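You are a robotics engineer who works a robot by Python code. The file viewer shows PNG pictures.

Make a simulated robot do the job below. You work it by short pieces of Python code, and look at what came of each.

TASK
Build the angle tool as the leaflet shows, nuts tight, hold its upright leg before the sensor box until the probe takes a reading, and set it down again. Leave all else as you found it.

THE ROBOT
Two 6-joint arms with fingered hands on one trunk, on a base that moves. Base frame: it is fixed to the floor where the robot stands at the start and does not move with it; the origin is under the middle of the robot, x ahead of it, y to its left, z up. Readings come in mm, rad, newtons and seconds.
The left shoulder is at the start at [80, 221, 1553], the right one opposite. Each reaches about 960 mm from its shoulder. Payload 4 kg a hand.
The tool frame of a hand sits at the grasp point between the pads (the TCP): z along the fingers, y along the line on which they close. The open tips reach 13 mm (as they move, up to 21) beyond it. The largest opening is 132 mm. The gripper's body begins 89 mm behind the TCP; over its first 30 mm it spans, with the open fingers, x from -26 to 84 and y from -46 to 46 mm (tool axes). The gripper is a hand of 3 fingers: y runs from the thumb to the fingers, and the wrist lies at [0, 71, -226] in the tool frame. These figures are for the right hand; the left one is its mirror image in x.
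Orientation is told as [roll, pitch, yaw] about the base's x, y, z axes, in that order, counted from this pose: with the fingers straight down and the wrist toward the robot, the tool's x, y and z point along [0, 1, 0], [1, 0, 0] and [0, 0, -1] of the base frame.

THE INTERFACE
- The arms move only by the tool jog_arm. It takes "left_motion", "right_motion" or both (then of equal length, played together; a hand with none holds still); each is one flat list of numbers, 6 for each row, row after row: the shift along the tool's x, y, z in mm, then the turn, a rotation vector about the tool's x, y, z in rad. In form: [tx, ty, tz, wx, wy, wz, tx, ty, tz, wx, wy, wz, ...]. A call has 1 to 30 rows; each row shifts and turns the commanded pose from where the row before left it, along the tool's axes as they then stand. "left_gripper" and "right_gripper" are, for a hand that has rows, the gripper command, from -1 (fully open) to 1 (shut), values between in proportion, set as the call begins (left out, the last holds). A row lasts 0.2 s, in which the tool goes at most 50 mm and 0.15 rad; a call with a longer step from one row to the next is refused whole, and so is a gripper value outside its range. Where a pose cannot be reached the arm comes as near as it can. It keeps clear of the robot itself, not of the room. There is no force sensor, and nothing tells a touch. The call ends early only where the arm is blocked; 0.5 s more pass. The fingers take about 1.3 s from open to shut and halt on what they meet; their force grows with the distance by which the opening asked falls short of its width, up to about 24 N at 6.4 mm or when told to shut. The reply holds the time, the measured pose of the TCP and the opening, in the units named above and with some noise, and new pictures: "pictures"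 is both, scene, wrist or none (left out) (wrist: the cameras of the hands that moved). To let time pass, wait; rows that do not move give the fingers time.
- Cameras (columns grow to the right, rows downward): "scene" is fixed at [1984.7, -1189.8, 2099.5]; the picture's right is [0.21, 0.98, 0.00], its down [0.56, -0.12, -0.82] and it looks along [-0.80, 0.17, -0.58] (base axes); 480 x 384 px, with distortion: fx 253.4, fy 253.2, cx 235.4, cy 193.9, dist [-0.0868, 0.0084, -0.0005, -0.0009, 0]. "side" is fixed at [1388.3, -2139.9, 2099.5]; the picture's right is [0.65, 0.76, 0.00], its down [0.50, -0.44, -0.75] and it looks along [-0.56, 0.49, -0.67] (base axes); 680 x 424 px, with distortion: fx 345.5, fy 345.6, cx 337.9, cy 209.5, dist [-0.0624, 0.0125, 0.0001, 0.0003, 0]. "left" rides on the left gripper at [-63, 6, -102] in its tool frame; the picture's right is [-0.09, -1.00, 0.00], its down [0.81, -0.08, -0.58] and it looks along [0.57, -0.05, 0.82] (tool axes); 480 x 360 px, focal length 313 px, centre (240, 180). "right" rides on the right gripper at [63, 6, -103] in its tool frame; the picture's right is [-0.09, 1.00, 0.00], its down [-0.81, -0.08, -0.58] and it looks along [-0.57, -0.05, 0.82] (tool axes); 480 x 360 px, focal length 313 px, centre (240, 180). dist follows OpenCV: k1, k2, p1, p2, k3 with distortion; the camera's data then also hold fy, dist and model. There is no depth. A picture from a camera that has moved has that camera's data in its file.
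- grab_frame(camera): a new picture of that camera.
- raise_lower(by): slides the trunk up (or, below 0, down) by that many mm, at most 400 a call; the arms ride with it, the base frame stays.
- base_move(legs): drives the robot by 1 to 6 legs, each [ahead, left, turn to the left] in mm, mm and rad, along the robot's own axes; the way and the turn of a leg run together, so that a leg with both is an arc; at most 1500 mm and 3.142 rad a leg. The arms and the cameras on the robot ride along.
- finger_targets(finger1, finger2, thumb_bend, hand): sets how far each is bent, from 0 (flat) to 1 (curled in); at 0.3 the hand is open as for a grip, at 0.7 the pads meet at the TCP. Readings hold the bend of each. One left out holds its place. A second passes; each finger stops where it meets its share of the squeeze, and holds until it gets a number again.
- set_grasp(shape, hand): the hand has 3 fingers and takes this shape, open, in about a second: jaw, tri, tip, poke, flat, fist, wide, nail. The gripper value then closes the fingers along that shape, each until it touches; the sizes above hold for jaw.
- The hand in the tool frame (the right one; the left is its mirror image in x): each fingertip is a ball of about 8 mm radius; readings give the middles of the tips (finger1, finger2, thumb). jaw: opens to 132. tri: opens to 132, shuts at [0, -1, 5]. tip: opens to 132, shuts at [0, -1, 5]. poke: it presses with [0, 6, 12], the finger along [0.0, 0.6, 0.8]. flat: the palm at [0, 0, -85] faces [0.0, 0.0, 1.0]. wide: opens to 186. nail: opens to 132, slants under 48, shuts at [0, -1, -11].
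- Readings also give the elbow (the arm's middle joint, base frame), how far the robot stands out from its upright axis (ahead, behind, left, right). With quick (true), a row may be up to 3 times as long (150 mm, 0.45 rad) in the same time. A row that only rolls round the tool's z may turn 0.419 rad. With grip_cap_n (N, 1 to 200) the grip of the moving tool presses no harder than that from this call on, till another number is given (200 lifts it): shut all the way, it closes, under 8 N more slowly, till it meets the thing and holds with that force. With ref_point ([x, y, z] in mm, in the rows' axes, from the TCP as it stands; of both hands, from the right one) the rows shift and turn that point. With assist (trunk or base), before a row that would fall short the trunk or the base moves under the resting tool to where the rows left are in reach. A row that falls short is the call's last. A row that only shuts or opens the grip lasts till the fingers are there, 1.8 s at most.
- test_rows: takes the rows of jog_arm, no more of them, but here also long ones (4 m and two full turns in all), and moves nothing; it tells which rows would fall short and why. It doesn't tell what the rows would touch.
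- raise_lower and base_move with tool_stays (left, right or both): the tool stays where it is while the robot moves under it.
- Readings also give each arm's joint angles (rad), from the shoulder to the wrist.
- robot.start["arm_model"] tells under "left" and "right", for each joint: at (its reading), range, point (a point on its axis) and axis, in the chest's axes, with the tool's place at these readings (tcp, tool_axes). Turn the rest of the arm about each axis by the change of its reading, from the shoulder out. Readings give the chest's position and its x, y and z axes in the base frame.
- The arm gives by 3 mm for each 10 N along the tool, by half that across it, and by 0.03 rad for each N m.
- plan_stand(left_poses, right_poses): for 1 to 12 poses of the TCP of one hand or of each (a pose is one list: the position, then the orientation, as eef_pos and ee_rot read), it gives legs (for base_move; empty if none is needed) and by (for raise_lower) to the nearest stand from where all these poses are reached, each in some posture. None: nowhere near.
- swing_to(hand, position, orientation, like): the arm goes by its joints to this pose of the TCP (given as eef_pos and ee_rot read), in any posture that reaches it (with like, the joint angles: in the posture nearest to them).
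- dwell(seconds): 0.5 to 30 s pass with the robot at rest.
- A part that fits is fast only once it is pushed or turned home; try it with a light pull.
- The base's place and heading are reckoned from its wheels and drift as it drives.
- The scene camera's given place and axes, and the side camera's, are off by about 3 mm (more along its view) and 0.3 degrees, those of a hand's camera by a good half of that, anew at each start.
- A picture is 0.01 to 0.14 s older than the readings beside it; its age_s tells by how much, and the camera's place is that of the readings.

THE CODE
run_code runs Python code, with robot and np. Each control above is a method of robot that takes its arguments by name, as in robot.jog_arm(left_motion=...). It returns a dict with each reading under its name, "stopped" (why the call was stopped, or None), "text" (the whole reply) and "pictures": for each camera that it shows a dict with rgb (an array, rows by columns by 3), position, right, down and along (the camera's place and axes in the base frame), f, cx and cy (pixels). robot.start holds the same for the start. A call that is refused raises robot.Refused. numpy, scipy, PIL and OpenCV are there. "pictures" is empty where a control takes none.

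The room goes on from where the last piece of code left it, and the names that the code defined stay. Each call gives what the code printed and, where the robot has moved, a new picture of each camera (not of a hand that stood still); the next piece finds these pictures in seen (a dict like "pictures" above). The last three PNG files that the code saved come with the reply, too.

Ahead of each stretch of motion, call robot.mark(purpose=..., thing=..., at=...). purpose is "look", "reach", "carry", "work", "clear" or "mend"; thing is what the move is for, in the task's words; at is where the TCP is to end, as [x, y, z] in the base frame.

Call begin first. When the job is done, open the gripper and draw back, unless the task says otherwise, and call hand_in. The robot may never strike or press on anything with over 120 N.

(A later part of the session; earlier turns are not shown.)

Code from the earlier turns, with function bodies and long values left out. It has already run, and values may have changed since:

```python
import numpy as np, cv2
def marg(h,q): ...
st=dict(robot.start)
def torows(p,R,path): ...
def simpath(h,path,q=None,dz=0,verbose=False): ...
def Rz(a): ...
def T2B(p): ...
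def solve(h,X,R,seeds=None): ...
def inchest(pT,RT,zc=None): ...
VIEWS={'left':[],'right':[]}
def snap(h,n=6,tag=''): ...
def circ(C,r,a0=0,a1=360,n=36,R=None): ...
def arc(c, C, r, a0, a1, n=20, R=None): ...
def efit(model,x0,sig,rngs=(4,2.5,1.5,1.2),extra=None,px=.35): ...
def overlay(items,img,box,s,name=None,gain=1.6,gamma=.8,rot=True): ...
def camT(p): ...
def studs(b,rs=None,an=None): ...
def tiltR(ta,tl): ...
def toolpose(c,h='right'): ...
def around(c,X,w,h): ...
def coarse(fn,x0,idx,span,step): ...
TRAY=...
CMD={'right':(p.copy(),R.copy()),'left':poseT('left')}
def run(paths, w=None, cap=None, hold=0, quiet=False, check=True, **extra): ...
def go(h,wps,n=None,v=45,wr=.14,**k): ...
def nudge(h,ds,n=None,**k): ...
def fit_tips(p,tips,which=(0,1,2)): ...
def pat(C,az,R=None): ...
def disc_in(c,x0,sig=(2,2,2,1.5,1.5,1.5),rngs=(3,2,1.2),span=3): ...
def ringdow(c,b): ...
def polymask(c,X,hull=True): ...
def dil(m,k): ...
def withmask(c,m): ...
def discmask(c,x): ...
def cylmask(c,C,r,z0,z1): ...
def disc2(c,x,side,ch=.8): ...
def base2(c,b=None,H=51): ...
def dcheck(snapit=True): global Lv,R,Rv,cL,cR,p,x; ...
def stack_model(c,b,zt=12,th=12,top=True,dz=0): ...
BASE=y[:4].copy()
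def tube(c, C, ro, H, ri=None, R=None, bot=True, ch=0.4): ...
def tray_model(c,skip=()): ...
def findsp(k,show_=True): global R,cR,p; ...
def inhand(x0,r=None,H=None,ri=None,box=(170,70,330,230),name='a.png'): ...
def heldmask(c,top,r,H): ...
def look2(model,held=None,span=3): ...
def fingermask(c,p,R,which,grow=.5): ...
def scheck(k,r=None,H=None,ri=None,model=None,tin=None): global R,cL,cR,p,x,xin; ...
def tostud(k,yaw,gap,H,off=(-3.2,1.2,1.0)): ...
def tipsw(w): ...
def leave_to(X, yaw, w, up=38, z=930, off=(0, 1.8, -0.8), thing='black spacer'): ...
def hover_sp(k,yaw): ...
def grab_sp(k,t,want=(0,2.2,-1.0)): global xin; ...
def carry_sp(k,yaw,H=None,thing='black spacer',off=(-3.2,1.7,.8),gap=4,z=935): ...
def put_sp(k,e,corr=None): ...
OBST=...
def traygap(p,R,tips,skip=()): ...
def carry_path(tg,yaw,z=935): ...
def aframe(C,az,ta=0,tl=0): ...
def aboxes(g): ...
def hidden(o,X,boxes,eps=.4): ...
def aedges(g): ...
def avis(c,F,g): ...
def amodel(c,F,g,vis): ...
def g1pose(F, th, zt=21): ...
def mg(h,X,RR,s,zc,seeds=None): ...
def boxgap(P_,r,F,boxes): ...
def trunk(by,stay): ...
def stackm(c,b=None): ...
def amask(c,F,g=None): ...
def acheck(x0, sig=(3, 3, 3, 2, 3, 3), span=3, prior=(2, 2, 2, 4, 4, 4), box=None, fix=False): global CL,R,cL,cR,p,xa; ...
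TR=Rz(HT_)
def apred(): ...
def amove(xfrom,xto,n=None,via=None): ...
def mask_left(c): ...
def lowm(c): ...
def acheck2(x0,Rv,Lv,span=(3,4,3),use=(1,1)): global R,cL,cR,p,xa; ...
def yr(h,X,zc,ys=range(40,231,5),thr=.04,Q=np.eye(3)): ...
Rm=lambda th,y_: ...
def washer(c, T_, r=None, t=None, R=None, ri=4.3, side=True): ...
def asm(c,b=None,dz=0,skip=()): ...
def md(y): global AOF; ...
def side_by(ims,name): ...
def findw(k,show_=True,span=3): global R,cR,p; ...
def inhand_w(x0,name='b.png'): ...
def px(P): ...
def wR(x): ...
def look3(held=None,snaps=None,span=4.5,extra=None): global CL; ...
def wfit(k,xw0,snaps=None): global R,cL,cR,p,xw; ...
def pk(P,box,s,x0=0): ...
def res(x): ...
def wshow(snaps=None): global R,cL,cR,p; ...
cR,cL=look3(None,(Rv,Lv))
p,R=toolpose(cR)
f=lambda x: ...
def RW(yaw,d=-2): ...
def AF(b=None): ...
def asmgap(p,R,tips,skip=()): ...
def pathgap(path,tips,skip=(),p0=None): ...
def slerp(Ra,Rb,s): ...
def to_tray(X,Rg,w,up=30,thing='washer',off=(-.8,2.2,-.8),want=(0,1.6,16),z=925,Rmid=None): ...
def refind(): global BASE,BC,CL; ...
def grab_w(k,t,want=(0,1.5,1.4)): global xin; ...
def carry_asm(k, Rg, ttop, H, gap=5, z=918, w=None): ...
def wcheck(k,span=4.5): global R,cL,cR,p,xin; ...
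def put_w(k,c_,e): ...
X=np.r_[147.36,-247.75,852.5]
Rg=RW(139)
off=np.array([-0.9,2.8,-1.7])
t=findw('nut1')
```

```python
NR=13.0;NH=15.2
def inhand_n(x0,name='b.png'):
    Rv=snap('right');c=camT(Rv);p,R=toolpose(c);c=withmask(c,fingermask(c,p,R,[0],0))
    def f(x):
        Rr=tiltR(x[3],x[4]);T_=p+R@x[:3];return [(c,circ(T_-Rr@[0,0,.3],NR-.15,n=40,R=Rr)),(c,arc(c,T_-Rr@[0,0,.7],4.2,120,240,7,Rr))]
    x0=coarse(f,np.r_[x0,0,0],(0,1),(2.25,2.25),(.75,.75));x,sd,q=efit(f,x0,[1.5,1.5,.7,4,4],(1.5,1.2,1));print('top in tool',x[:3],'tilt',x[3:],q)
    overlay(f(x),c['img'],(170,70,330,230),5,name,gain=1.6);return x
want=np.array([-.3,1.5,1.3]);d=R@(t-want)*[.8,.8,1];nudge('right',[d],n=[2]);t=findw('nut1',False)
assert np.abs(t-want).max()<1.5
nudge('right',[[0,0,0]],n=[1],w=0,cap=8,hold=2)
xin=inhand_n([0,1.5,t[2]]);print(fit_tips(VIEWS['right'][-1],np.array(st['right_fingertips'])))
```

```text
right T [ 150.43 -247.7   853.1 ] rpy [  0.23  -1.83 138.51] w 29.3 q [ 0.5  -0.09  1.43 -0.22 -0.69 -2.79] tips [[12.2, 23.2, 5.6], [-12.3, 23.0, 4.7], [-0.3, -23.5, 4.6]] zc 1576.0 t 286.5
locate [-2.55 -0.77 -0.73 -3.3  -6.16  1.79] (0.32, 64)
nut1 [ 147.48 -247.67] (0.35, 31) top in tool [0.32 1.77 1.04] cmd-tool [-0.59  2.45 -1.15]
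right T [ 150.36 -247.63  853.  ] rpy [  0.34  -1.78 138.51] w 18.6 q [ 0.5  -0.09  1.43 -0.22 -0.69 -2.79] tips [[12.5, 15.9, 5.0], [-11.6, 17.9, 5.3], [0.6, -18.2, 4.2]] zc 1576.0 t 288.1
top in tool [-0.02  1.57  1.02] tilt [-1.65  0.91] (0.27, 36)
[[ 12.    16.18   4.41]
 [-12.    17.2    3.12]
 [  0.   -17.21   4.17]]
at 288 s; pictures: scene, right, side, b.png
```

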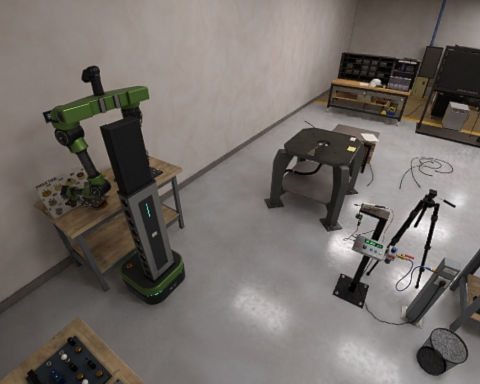

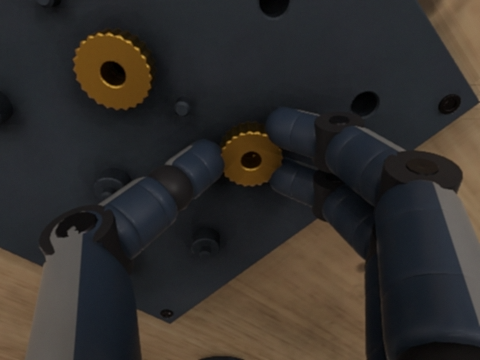

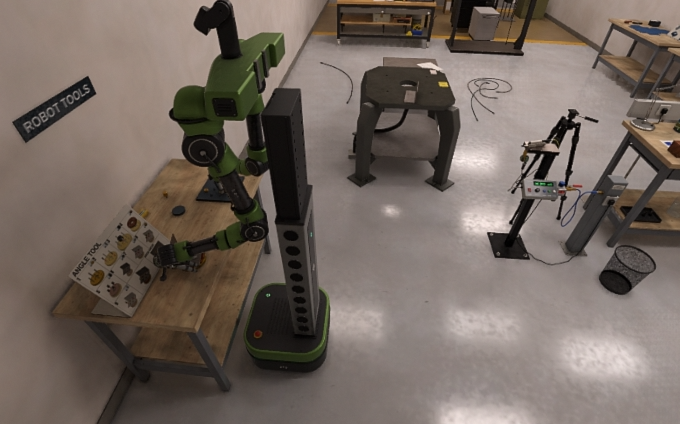

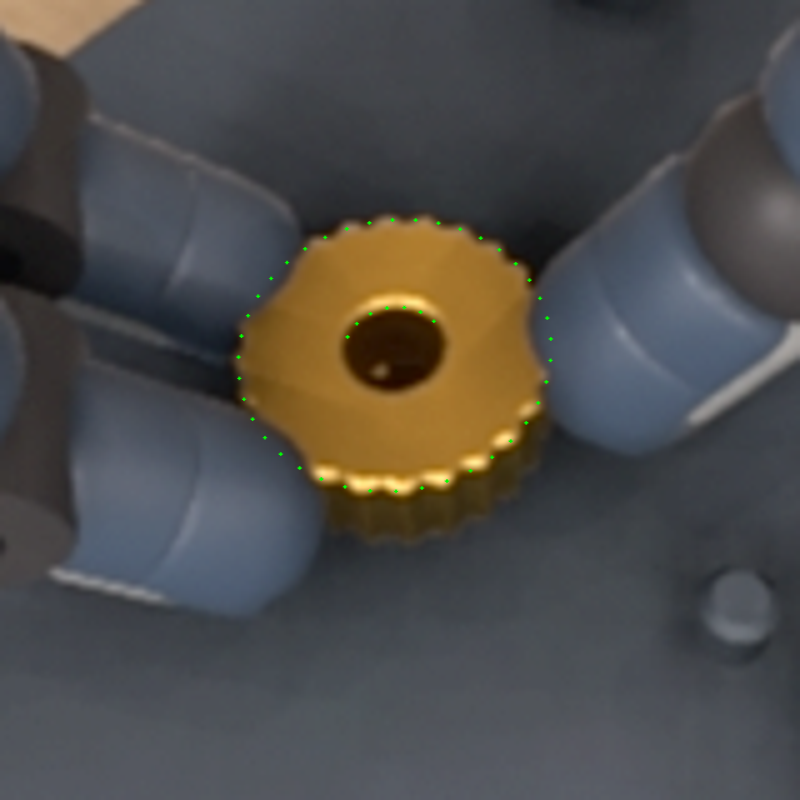

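```python
robot.mark(purpose='carry',thing='nut',at=list(T2B(studs(BASE)[2]+[0,0,70])))
nudge('right',[[0,0,5],[0,0,13],[0,0,28]],n=[1,1,1]); xin=inhand_n(xin[:3]); TRAY.pop('nut1')
```

```text
right T [ 149.29 -246.87  882.2 ] rpy [  0.23  -1.78 138.51] w 18.6 q [ 0.5  -0.12  1.54 -0.2  -0.77 -2.82] tips [[12.5, 15.9, 5.0], [-11.6, 17.9, 5.3], [0.6, -18.2, 4.2]] zc 1576.0 t 289.2
top in tool [-0.14  1.51  1.26] tilt [-1.58  1.  ] (0.25, 36)
at 289 s; pictures: scene, right, side, b.png
```

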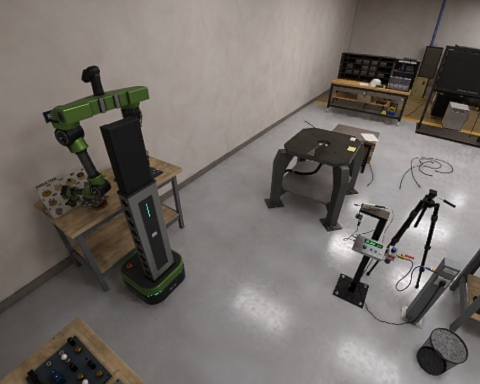

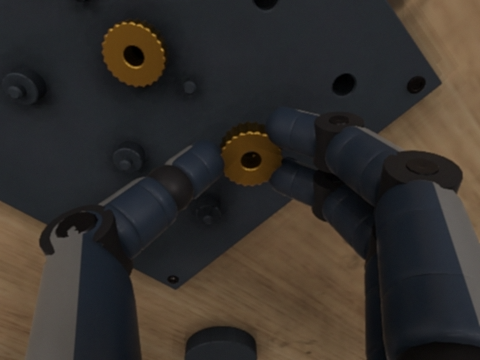

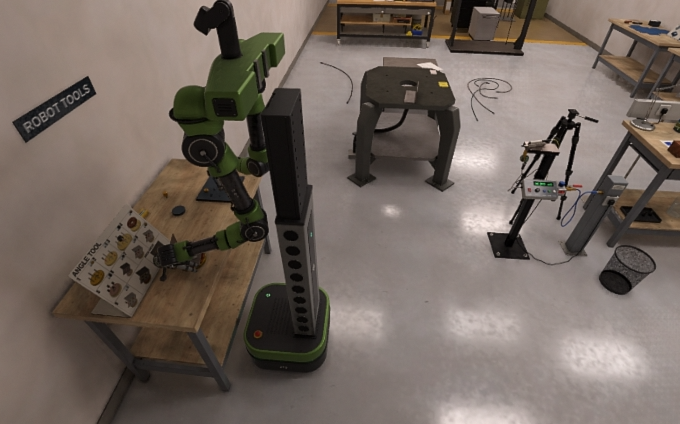

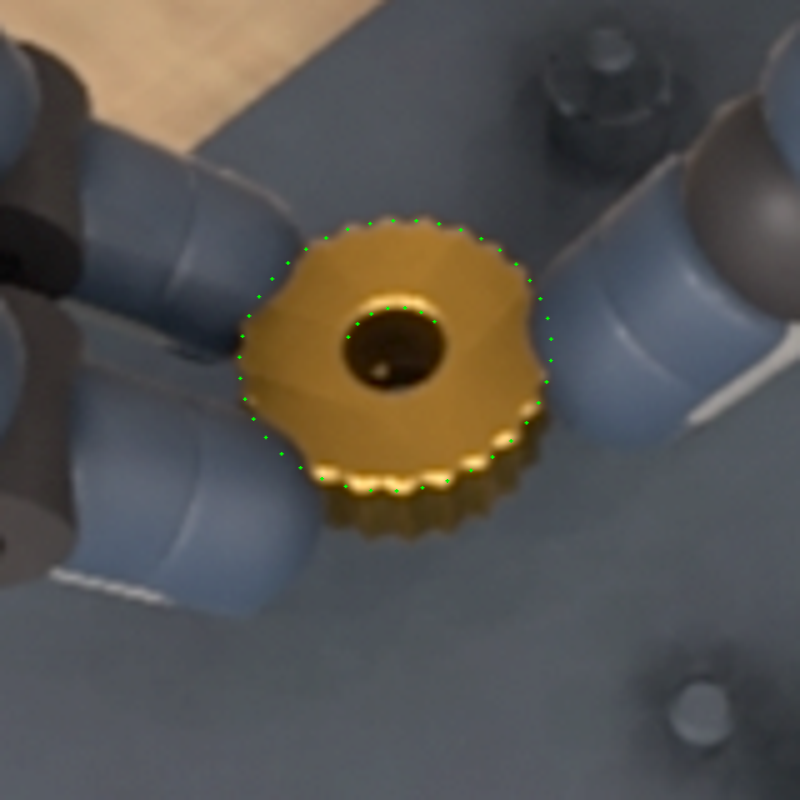

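```python
KN=8.0
def nutm(c,T_,Rr,full=True):
    n=Rr[:,2]
    if c['h']=='right': return [(c,arc(c,T_-n*.3,NR-.15,100,260,24,Rr)),(c,arc(c,T_-n*.5,NR-.1,-80,80,20,Rr)),(c,arc(c,T_-n*.7,4.2,120,240,7,Rr))]
    return [(c,arc(c,T_-n*.3,NR-.15,100,260,24,Rr)),(c,arc(c,T_-n*.5,NR-.1,-80,80,20,Rr)),(c,arc(c,T_-n*(KN-.3),NR-.1,-80,80,20,Rr))]
def ncheck(k,span=4.5,held=True,name='a.png'):
    global cR,cL,p,R,xin,TN
    cR,cL=look3((xin[:3],NR,NH),span=span);p,R=toolpose(cR);S=studs(BASE)[k]+[0,0,54]
    a=withmask(cR,fingermask(cR,p,R,[0],.2));b=withmask(cL,fingermask(cL,p,R,[0,1,2],.8))
    def f(x):
        Rr=tiltR(x[3],x[4]);T_=p+R@x[:3];return nutm(a,T_,Rr)+nutm(b,T_,Rr)[:2]
    x0=np.r_[xin[:3],0,0];x0=coarse(f,x0,(0,1,2),(1.5,1.5,1.5),(.75,.75,.75));xin,sd,q=efit(f,x0,[1,1,1,3,3],(1.5,1.2,1));Rr=tiltR(*xin[3:]);T_=p+R@xin[:3];e=T_-Rr[:,2]*NH-S;TN=T_
    print('in tool',xin,q,'\ntop - stud top',T_-S,'bottom - stud top',e,'cmd-tool',CMD['right'][0]-p,asmgap(p,R,np.array(st['right_fingertips'])))
    it=nutm(cR,T_,Rr)+nutm(cL,T_,Rr)+[(cL,arc(cL,T_-Rr@[0,0,NH],8,-90,90,12,Rr))]+asm(cR)+asm(cL)
    side_by([overlay(it,cR['img'],around(cR,T_,70,60),7,gain=1.9),overlay(it,cL['img'],around(cL,T_-[0,0,9],40,35),12,gain=1.5,gamma=.75)],name);return e
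carry_asm(2,RW(205),xin[:3],NH,gap=5); e=ncheck(2)
```

```text
way (20.3, 's3', array([112., 227., 920.]))
right T [103.63 267.73 906.6 ] rpy [   0.46   -2.06 -155.09] w 18.5 q [-0.9  -0.02  1.51 -0.37 -0.92 -2.54] tips [[12.5, 15.9, 5.0], [-12.7, 15.9, 5.1], [0.6, -18.2, 4.2]] zc 1577.3 t 292.7
locate [-1.17 -2.5   1.3   1.04 -3.    1.6 ] (0.28, 51)
locate [-0.16  1.14 -0.17 -0.36  0.66 -0.29] (0.21, 260)
in tool [-0.29  1.54  1.15  0.34 -0.19] (0.23, 58) 
top - stud top [-0.03 -1.35 18.77] bottom - stud top [-0.12 -1.3   3.57] cmd-tool [-2.25  4.08  2.04] {'leg': 33.0, 'plate': 23.9, 's0': 55.7, 's1': 24.3, 's2': 13.2, 's3': 32.6}
at 293 s; pictures: scene, right, side, a.png
```

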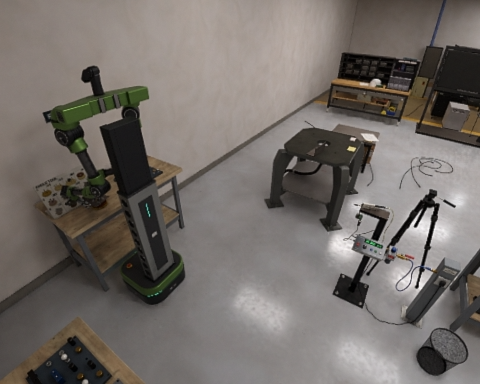

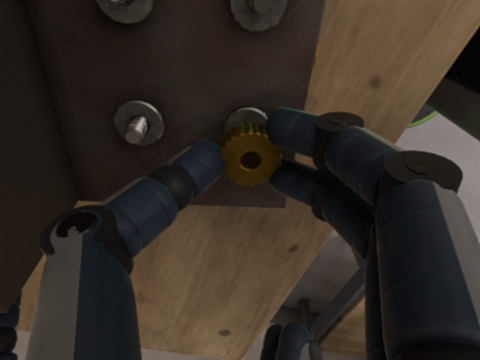

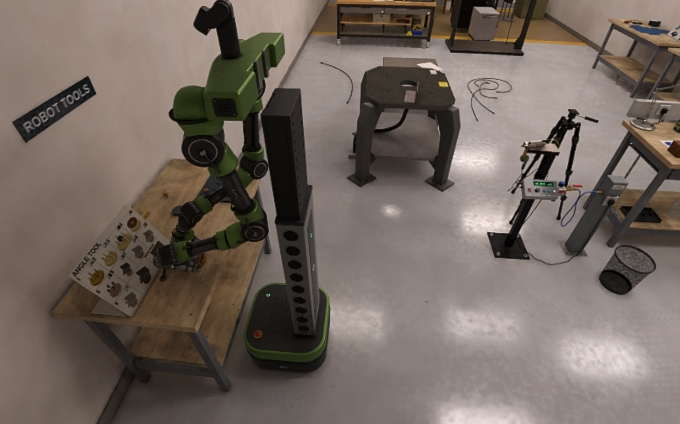

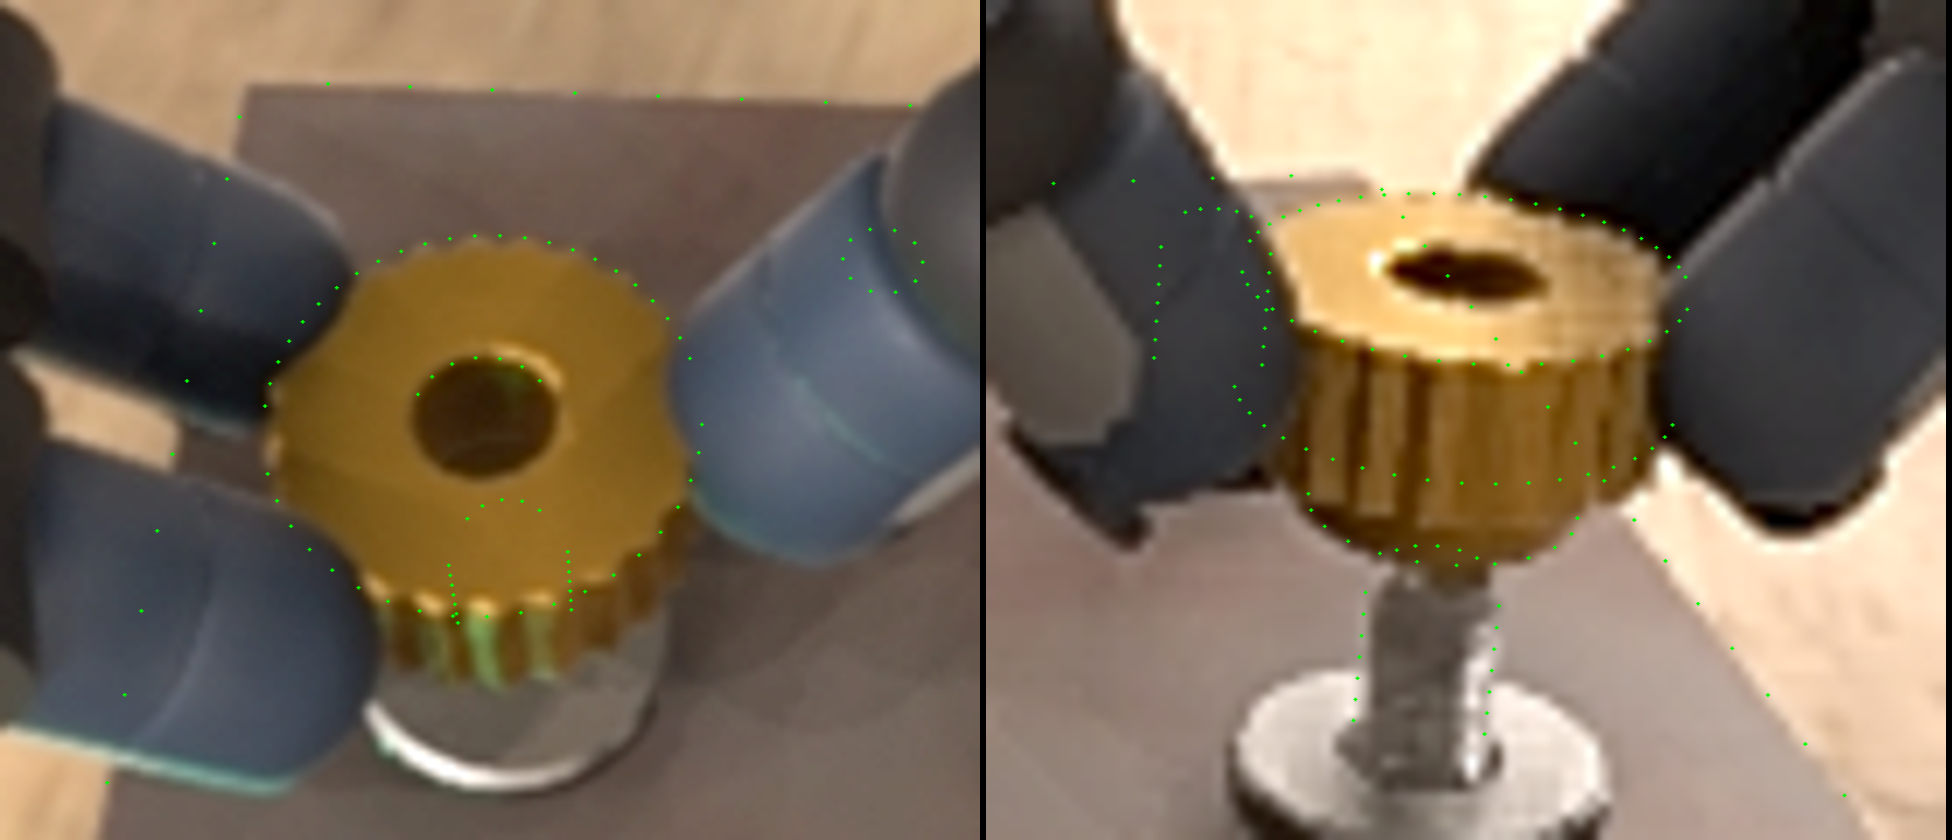

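```python
KN=11.0
nudge('right',[[0.1,0.7,-2],[0.1,0.7,-6.5]],n=[1,2]); e=ncheck(2,span=2.25)
```

```text
right T [104.87 270.44 901.9 ] rpy [   0.46   -2.06 -155.09] w 18.5 q [-0.91 -0.01  1.49 -0.37 -0.91 -2.53] tips [[12.5, 15.9, 5.0], [-12.7, 15.9, 5.1], [0.1, -17.0, 4.1]] zc 1577.3 t 294.0
locate [ 1.25 -1.89  1.22  3.77  4.08  2.11] (0.21, 43)
locate [-0.31  1.31 -0.25 -1.26  0.82  0.04] (0.19, 258)
in tool [-0.51  1.63  1.34 -0.99 -0.77] (0.25, 58) 
top - stud top [ 0.45  0.83 14.17] bottom - stud top [ 0.71  1.04 -1.02] cmd-tool [-2.81  2.74 -0.05] {'leg': 31.7, 'plate': 19.5, 's0': 56.5, 's1': 22.0, 's2': 10.3, 's3': 32.5}
at 294 s; pictures: scene, right, side, a.png
```

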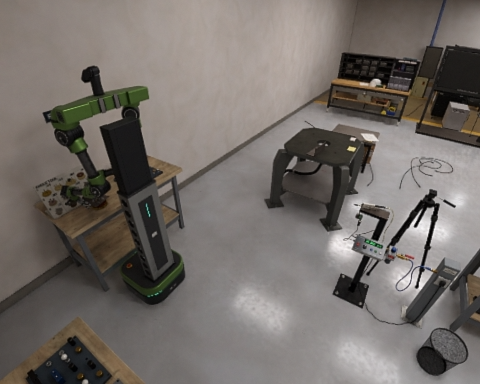

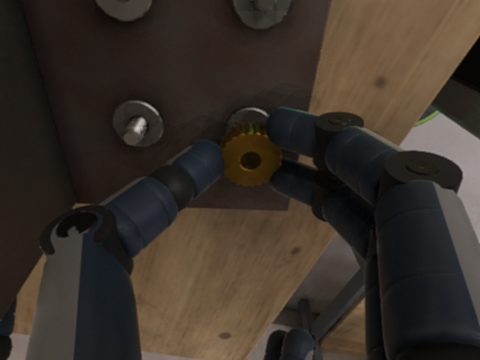

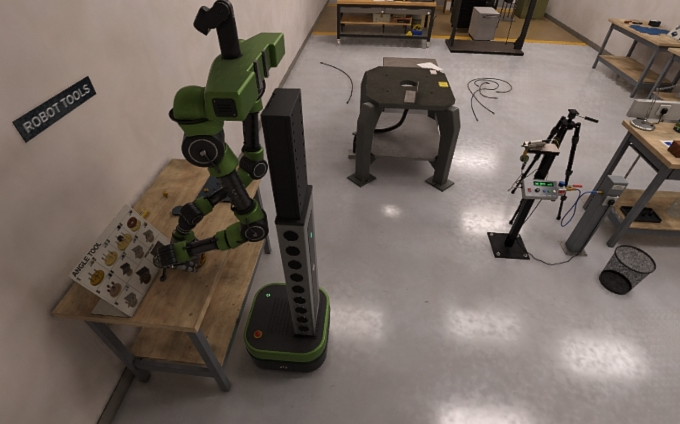

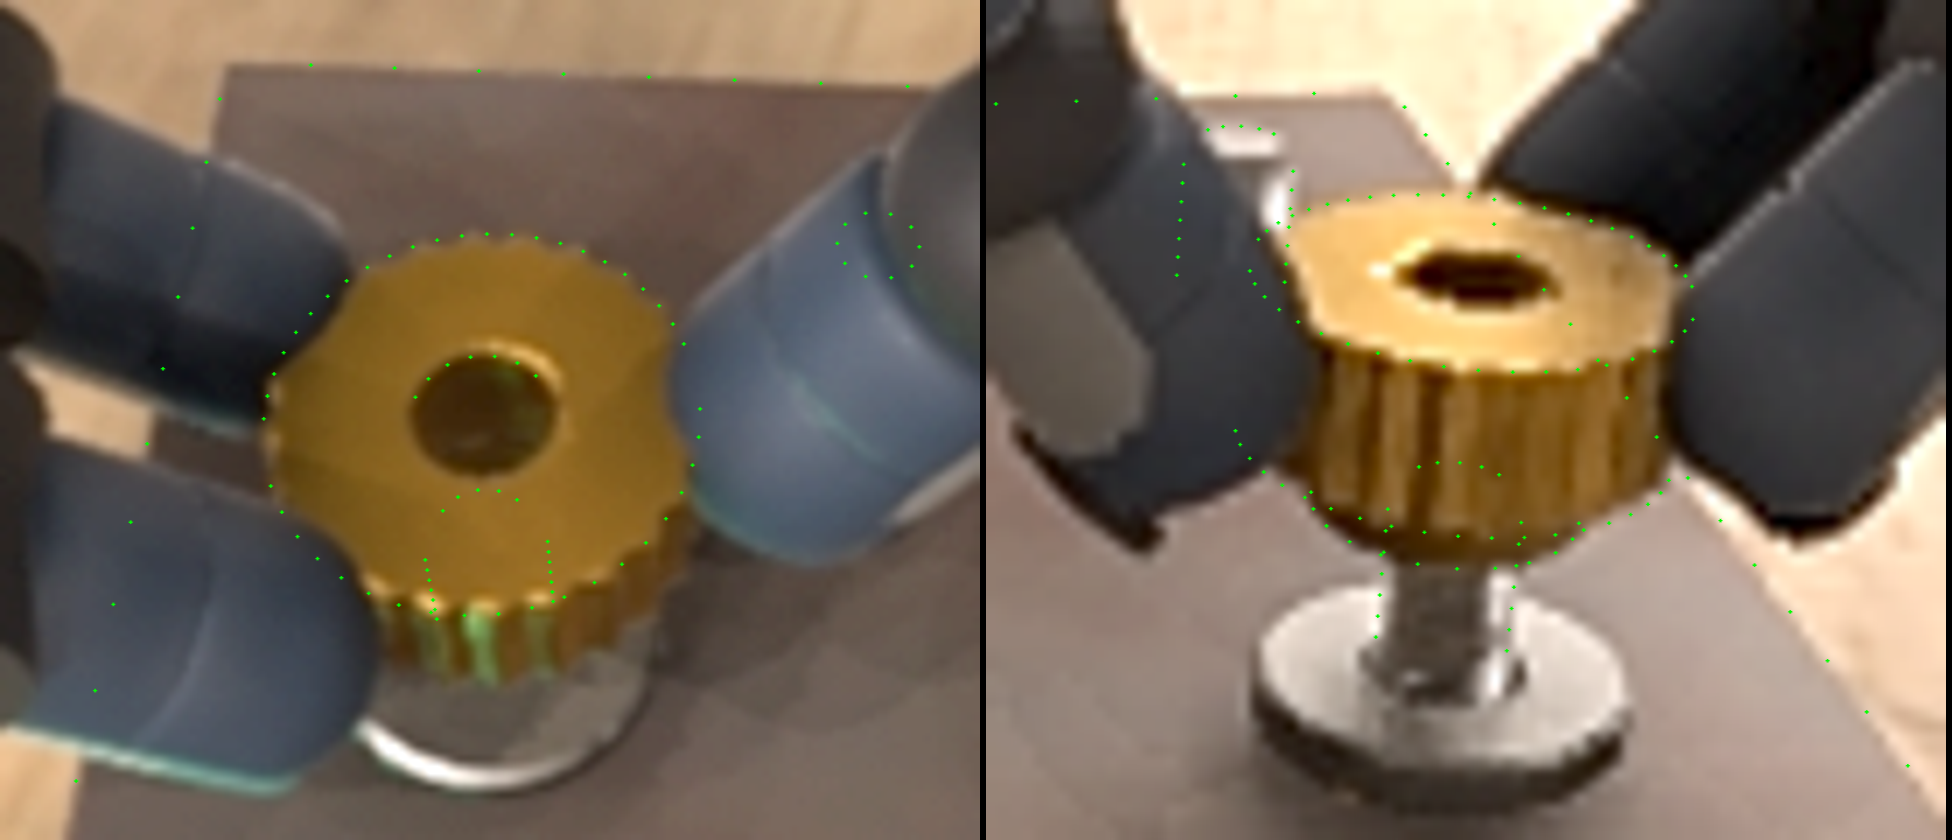

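```python
nudge('right',[[-0.4,-0.7,-3]],n=[2]); e=ncheck(2,span=2.25)
```

```text
right T [102.14 268.49 899.5 ] rpy [   0.46   -2.06 -155.09] w 18.5 q [-0.91 -0.01  1.48 -0.37 -0.9  -2.52] tips [[12.5, 15.9, 5.0], [-12.7, 15.9, 5.1], [0.1, -17.0, 4.1]] zc 1577.3 t 294.8
locate [ 0.54 -1.37  1.08  6.55  1.85  1.05] (0.16, 52)
locate [ 0.08  1.4  -0.27 -1.07 -0.1   0.23] (0.21, 265)
in tool [-0.83  1.65  2.04 -1.58 -0.99] (0.23, 54) 
top - stud top [-0.85 -0.07 10.95] bottom - stud top [-0.43  0.2  -4.24] cmd-tool [-2.09  3.19 -0.53] {'leg': 33.1, 'plate': 17.0, 's0': 55.9, 's1': 21.6, 's2': 8.0, 's3': 31.4}
at 295 s; pictures: scene, right, side, a.png
```

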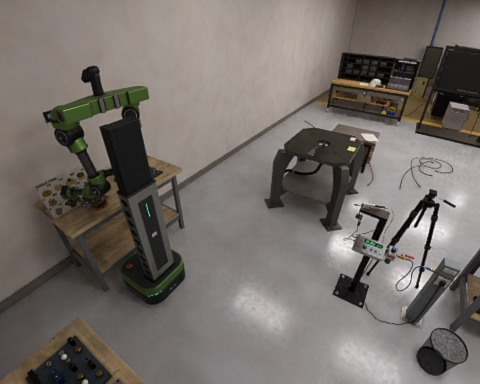

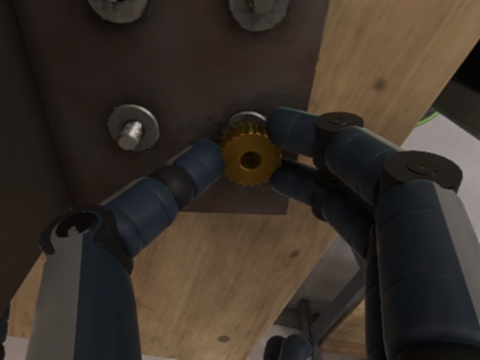

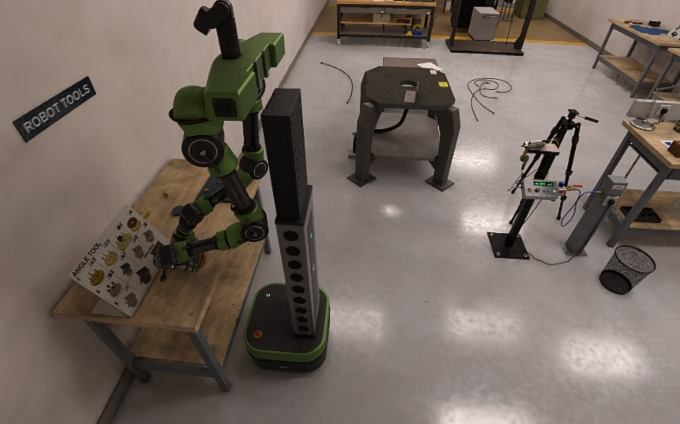

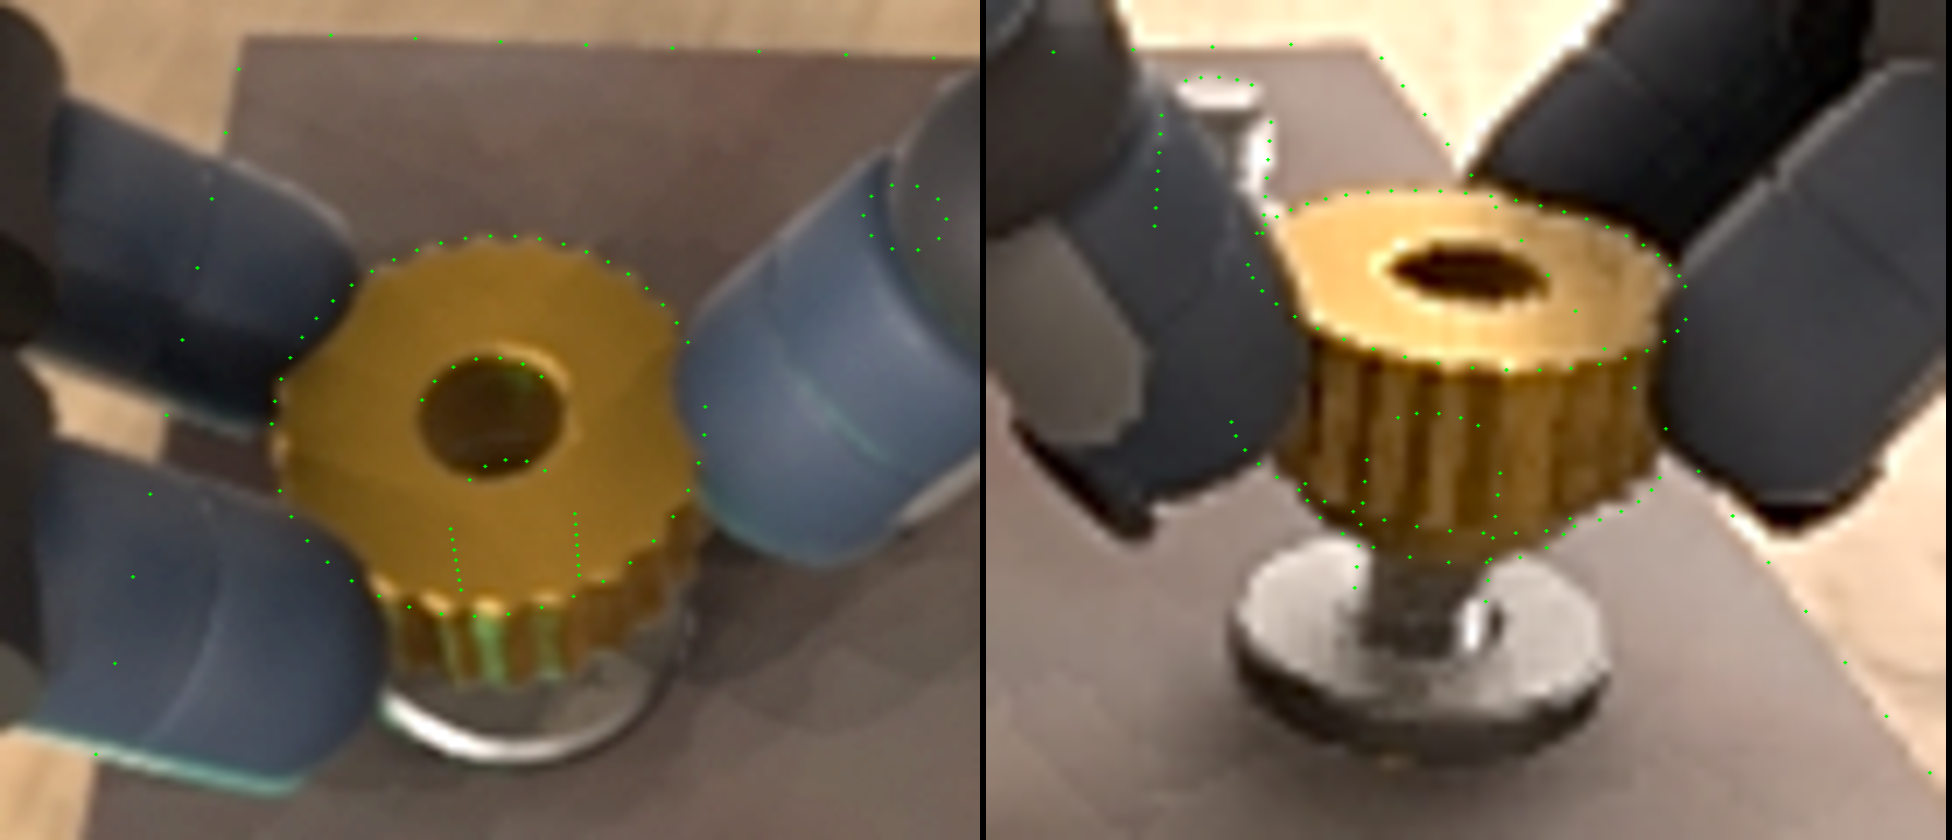

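```python
nudge('right',[[0.3,0,-4]],n=[2]); e=ncheck(2,span=2.25)
```

```text
right T [103.2  268.43 895.2 ] rpy [   0.34   -2.01 -155.2 ] w 18.4 q [-0.91 -0.01  1.46 -0.38 -0.89 -2.52] tips [[12.5, 15.9, 5.0], [-12.7, 15.9, 5.1], [0.1, -17.0, 4.1]] zc 1577.3 t 295.4
locate [-0.68 -1.79  1.54  3.79 -1.7  -1.68] (0.15, 54)
locate [ 0.04  1.61 -0.28 -0.98 -0.33  0.14] (0.18, 273)
in tool [-0.99  1.61  1.82 -0.35 -1.14] (0.2, 56) 
top - stud top [-0.72  0.19  7.21] bottom - stud top [-0.63  0.49 -7.99] cmd-tool [-1.93  3.12 -0.58] {'leg': 33.2, 'plate': 13.1, 's0': 55.0, 's1': 19.3, 's2': 6.6, 's3': 30.7}
at 295 s; pictures: scene, right, side, a.png
```

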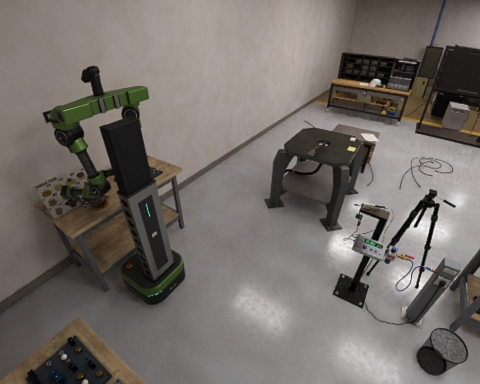

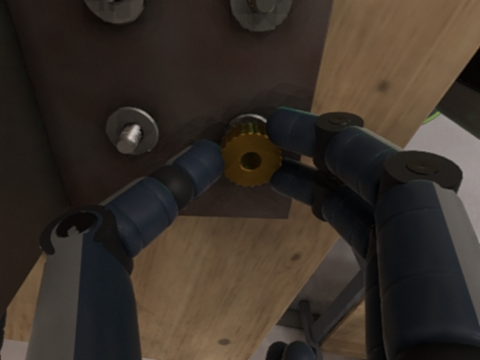

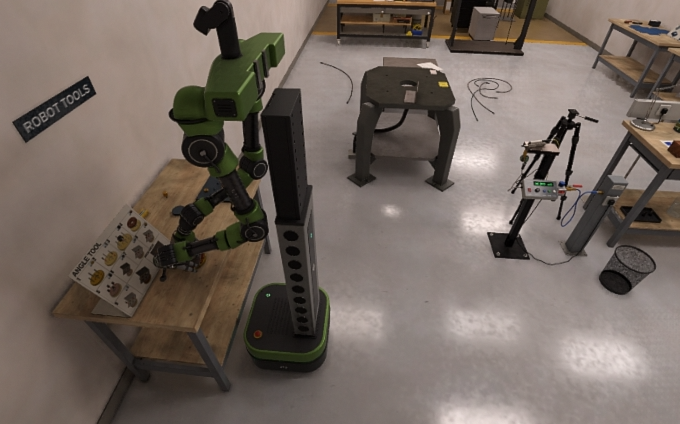

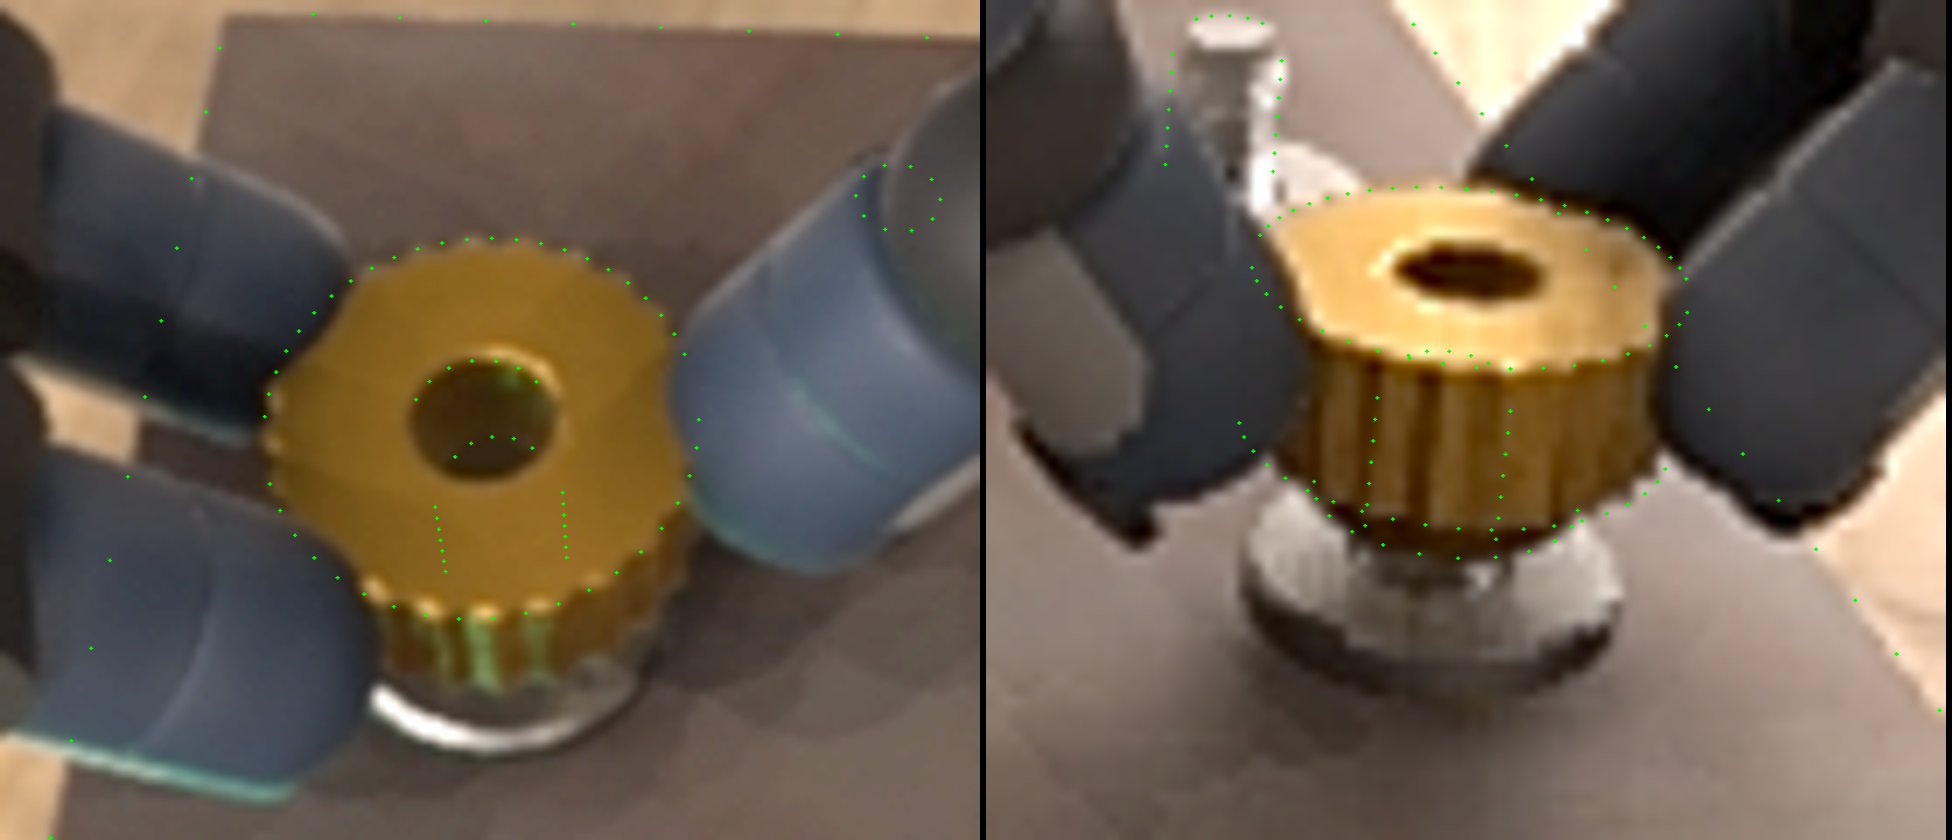

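```python
nudge('right',[[0.2,0,-4]],n=[2]); e=ncheck(2,span=2.25)
```

```text
right T [103.46 269.71 894.4 ] rpy [   0.29   -1.89 -155.09] w 19.0 q [-0.91 -0.01  1.46 -0.38 -0.88 -2.51] tips [[12.5, 15.9, 5.0], [-12.7, 15.9, 5.1], [-0.1, -17.0, 3.2]] zc 1576.8 t 296.1
locate [-0.06 -1.91  1.29  7.35  0.35  0.86] (0.18, 53)
locate [-0.57  1.22 -0.02 -1.06 -0.51  0.88] (0.21, 270)
in tool [-0.54  1.96  0.25 -0.71 -1.01] (0.3, 60) 
top - stud top [-0.62  0.48  7.29] bottom - stud top [-0.44  0.75 -7.9 ] cmd-tool [-1.92  2.31 -3.08] {'leg': 32.7, 'plate': 11.6, 's0': 55.5, 's1': 18.4, 's2': 6.9, 's3': 31.2}
at 296 s; pictures: scene, side, a.png
```

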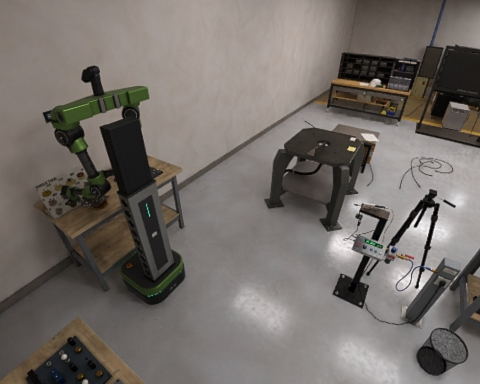

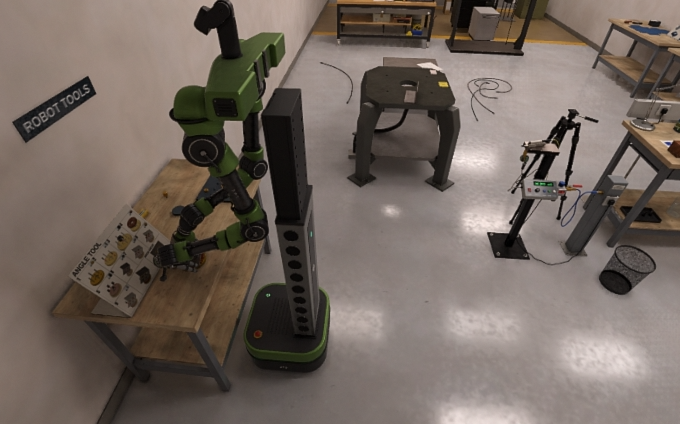

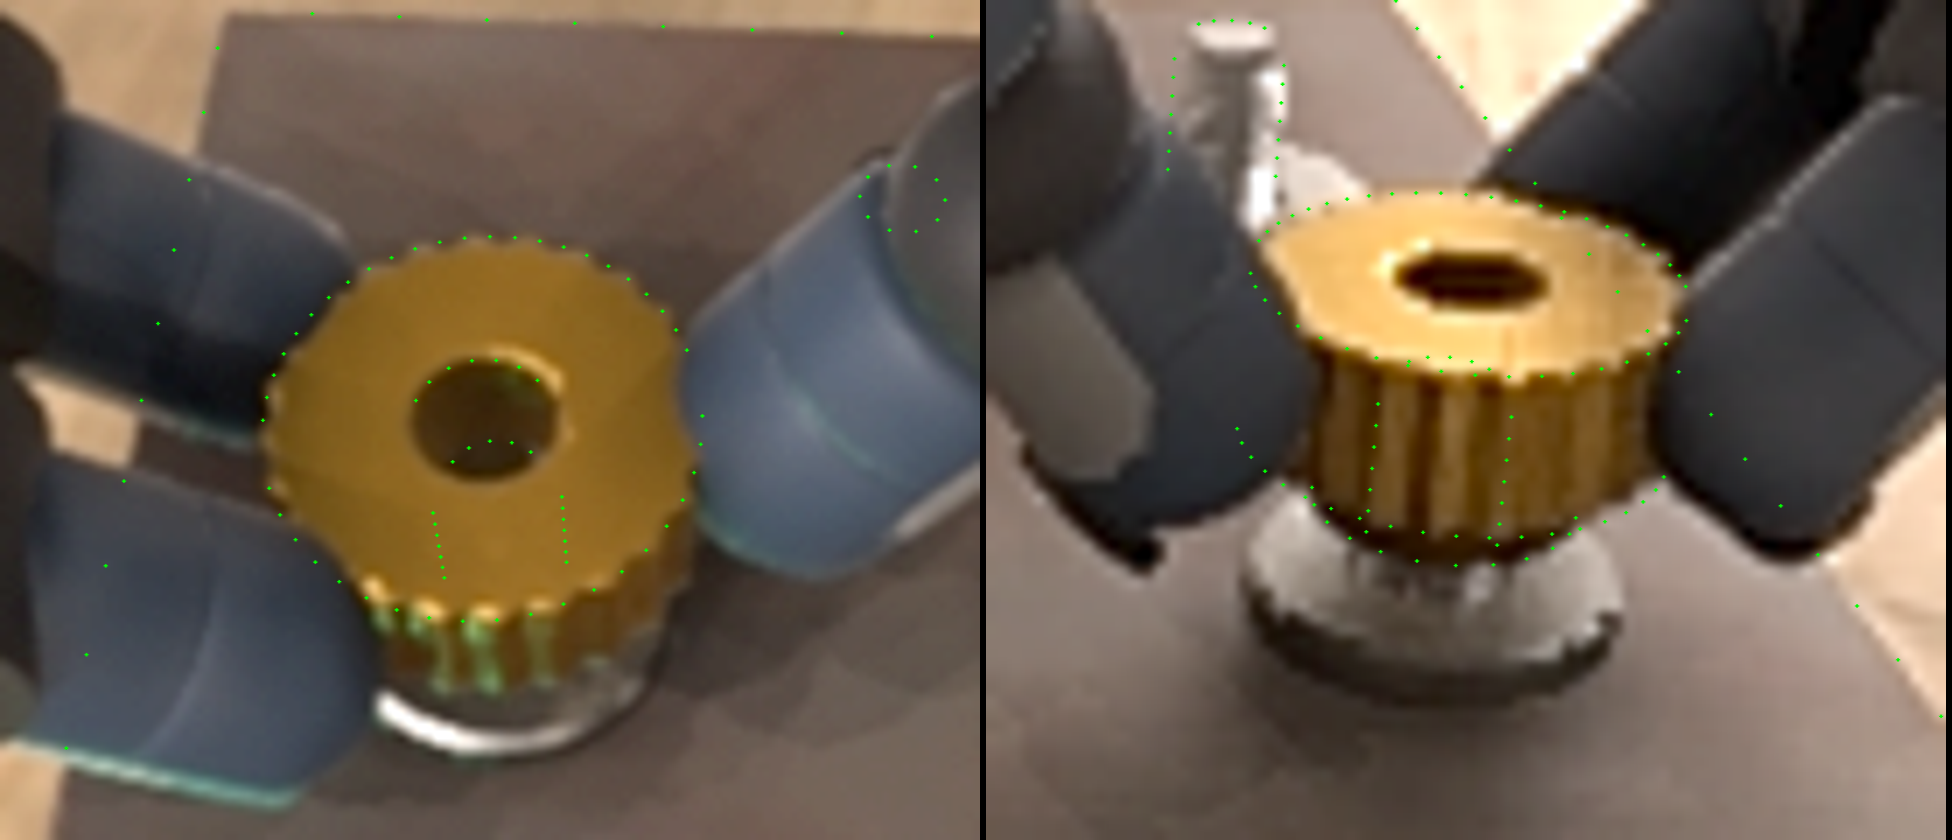

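```python
def yawof(R): return np.degrees(np.arctan2(R[1,1],R[0,1]))%360
def turnpath(y1,dz=0,piv=None,step=8.3,shift=(0,0),start=None):
    p0,R0_=start or CMD['right'];piv=np.array([-.4,1.7,4.5] if piv is None else piv);c=p0+R0_@piv;dy=y1-yawof(R0_);n=int(np.ceil(abs(dy)/step));out=[]
    for i in range(1,n+1):
        Q=Rz(np.radians(dy*i/n));out.append((c+Q@(p0-c)+np.r_[shift,dz]*i/n,Q@R0_))
    return out
print(yawof(CMD['right'][1]))
path=turnpath(80,dz=0.5)
print(pathgap(path,np.array(st['right_fingertips']),skip=(2,)))
ms,q=simpath('right',[(T2B(a),TR@b) for a,b in path]);print(np.round(ms,2),q)
print(robot.test_rows(right_motion=torows(*CMD['right'],path))['text'])
```

```text
204.99999999999997
(8.2, 'plate', array([100., 269., 892.]))
[0.66 0.83 0.92 0.85 0.77 0.68 0.6  0.52 0.45 0.38 0.31 0.25 0.2  0.15 0.11 0.08] [-0.9   0.32  0.    1.02 -0.31 -1.93 -0.51]
every row is in reach
right fingertips at the last pose, as now bent (base frame): [[162.0, -1942.0, 887.0], [142.0, -1956.0, 887.0], [134.0, -1922.0, 888.0]]
at 296 s; pictures: scene, side
```

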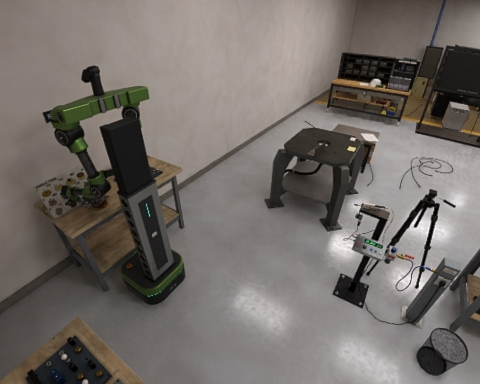

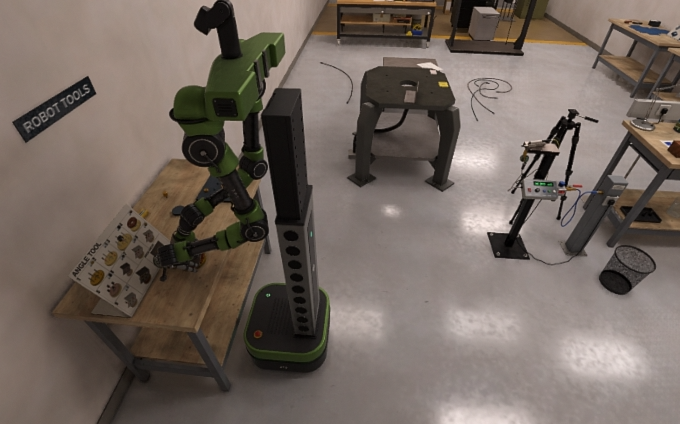

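```python
robot.mark(purpose='work',thing='nut',at=list(T2B(path[-1][0])))
run({'right':path}); e=ncheck(2,span=4.5)
```

```text
right T [101.01 268.05 892.6 ] rpy [-0.4  -1.6  80.01] w 19.9 q [-0.91  0.32  1.03 -0.32 -1.94 -0.51] tips [[11.4, 15.1, 4.6], [-13.1, 16.3, 3.8], [-0.2, -17.9, 4.5]] zc 1575.0 t 299.9
locate [ 0.47 -0.86 -1.75 -0.9  -6.1   5.88] (0.18, 69)
locate [-0.26  1.38 -0.01 -0.14 -0.1   0.28] (0.2, 262)
in tool [-0.37  0.51 -1.13 -0.24  0.45] (0.3, 47) 
top - stud top [ 1.81 -0.43  4.56] bottom - stud top [  1.87  -0.55 -10.64] cmd-tool [-4.46  1.79  1.49] {'leg': 51.3, 'plate': 7.2, 's0': 57.5, 's1': 20.6, 's2': 5.7, 's3': 22.3}
at 300 s; pictures: scene, right, side, a.png
```

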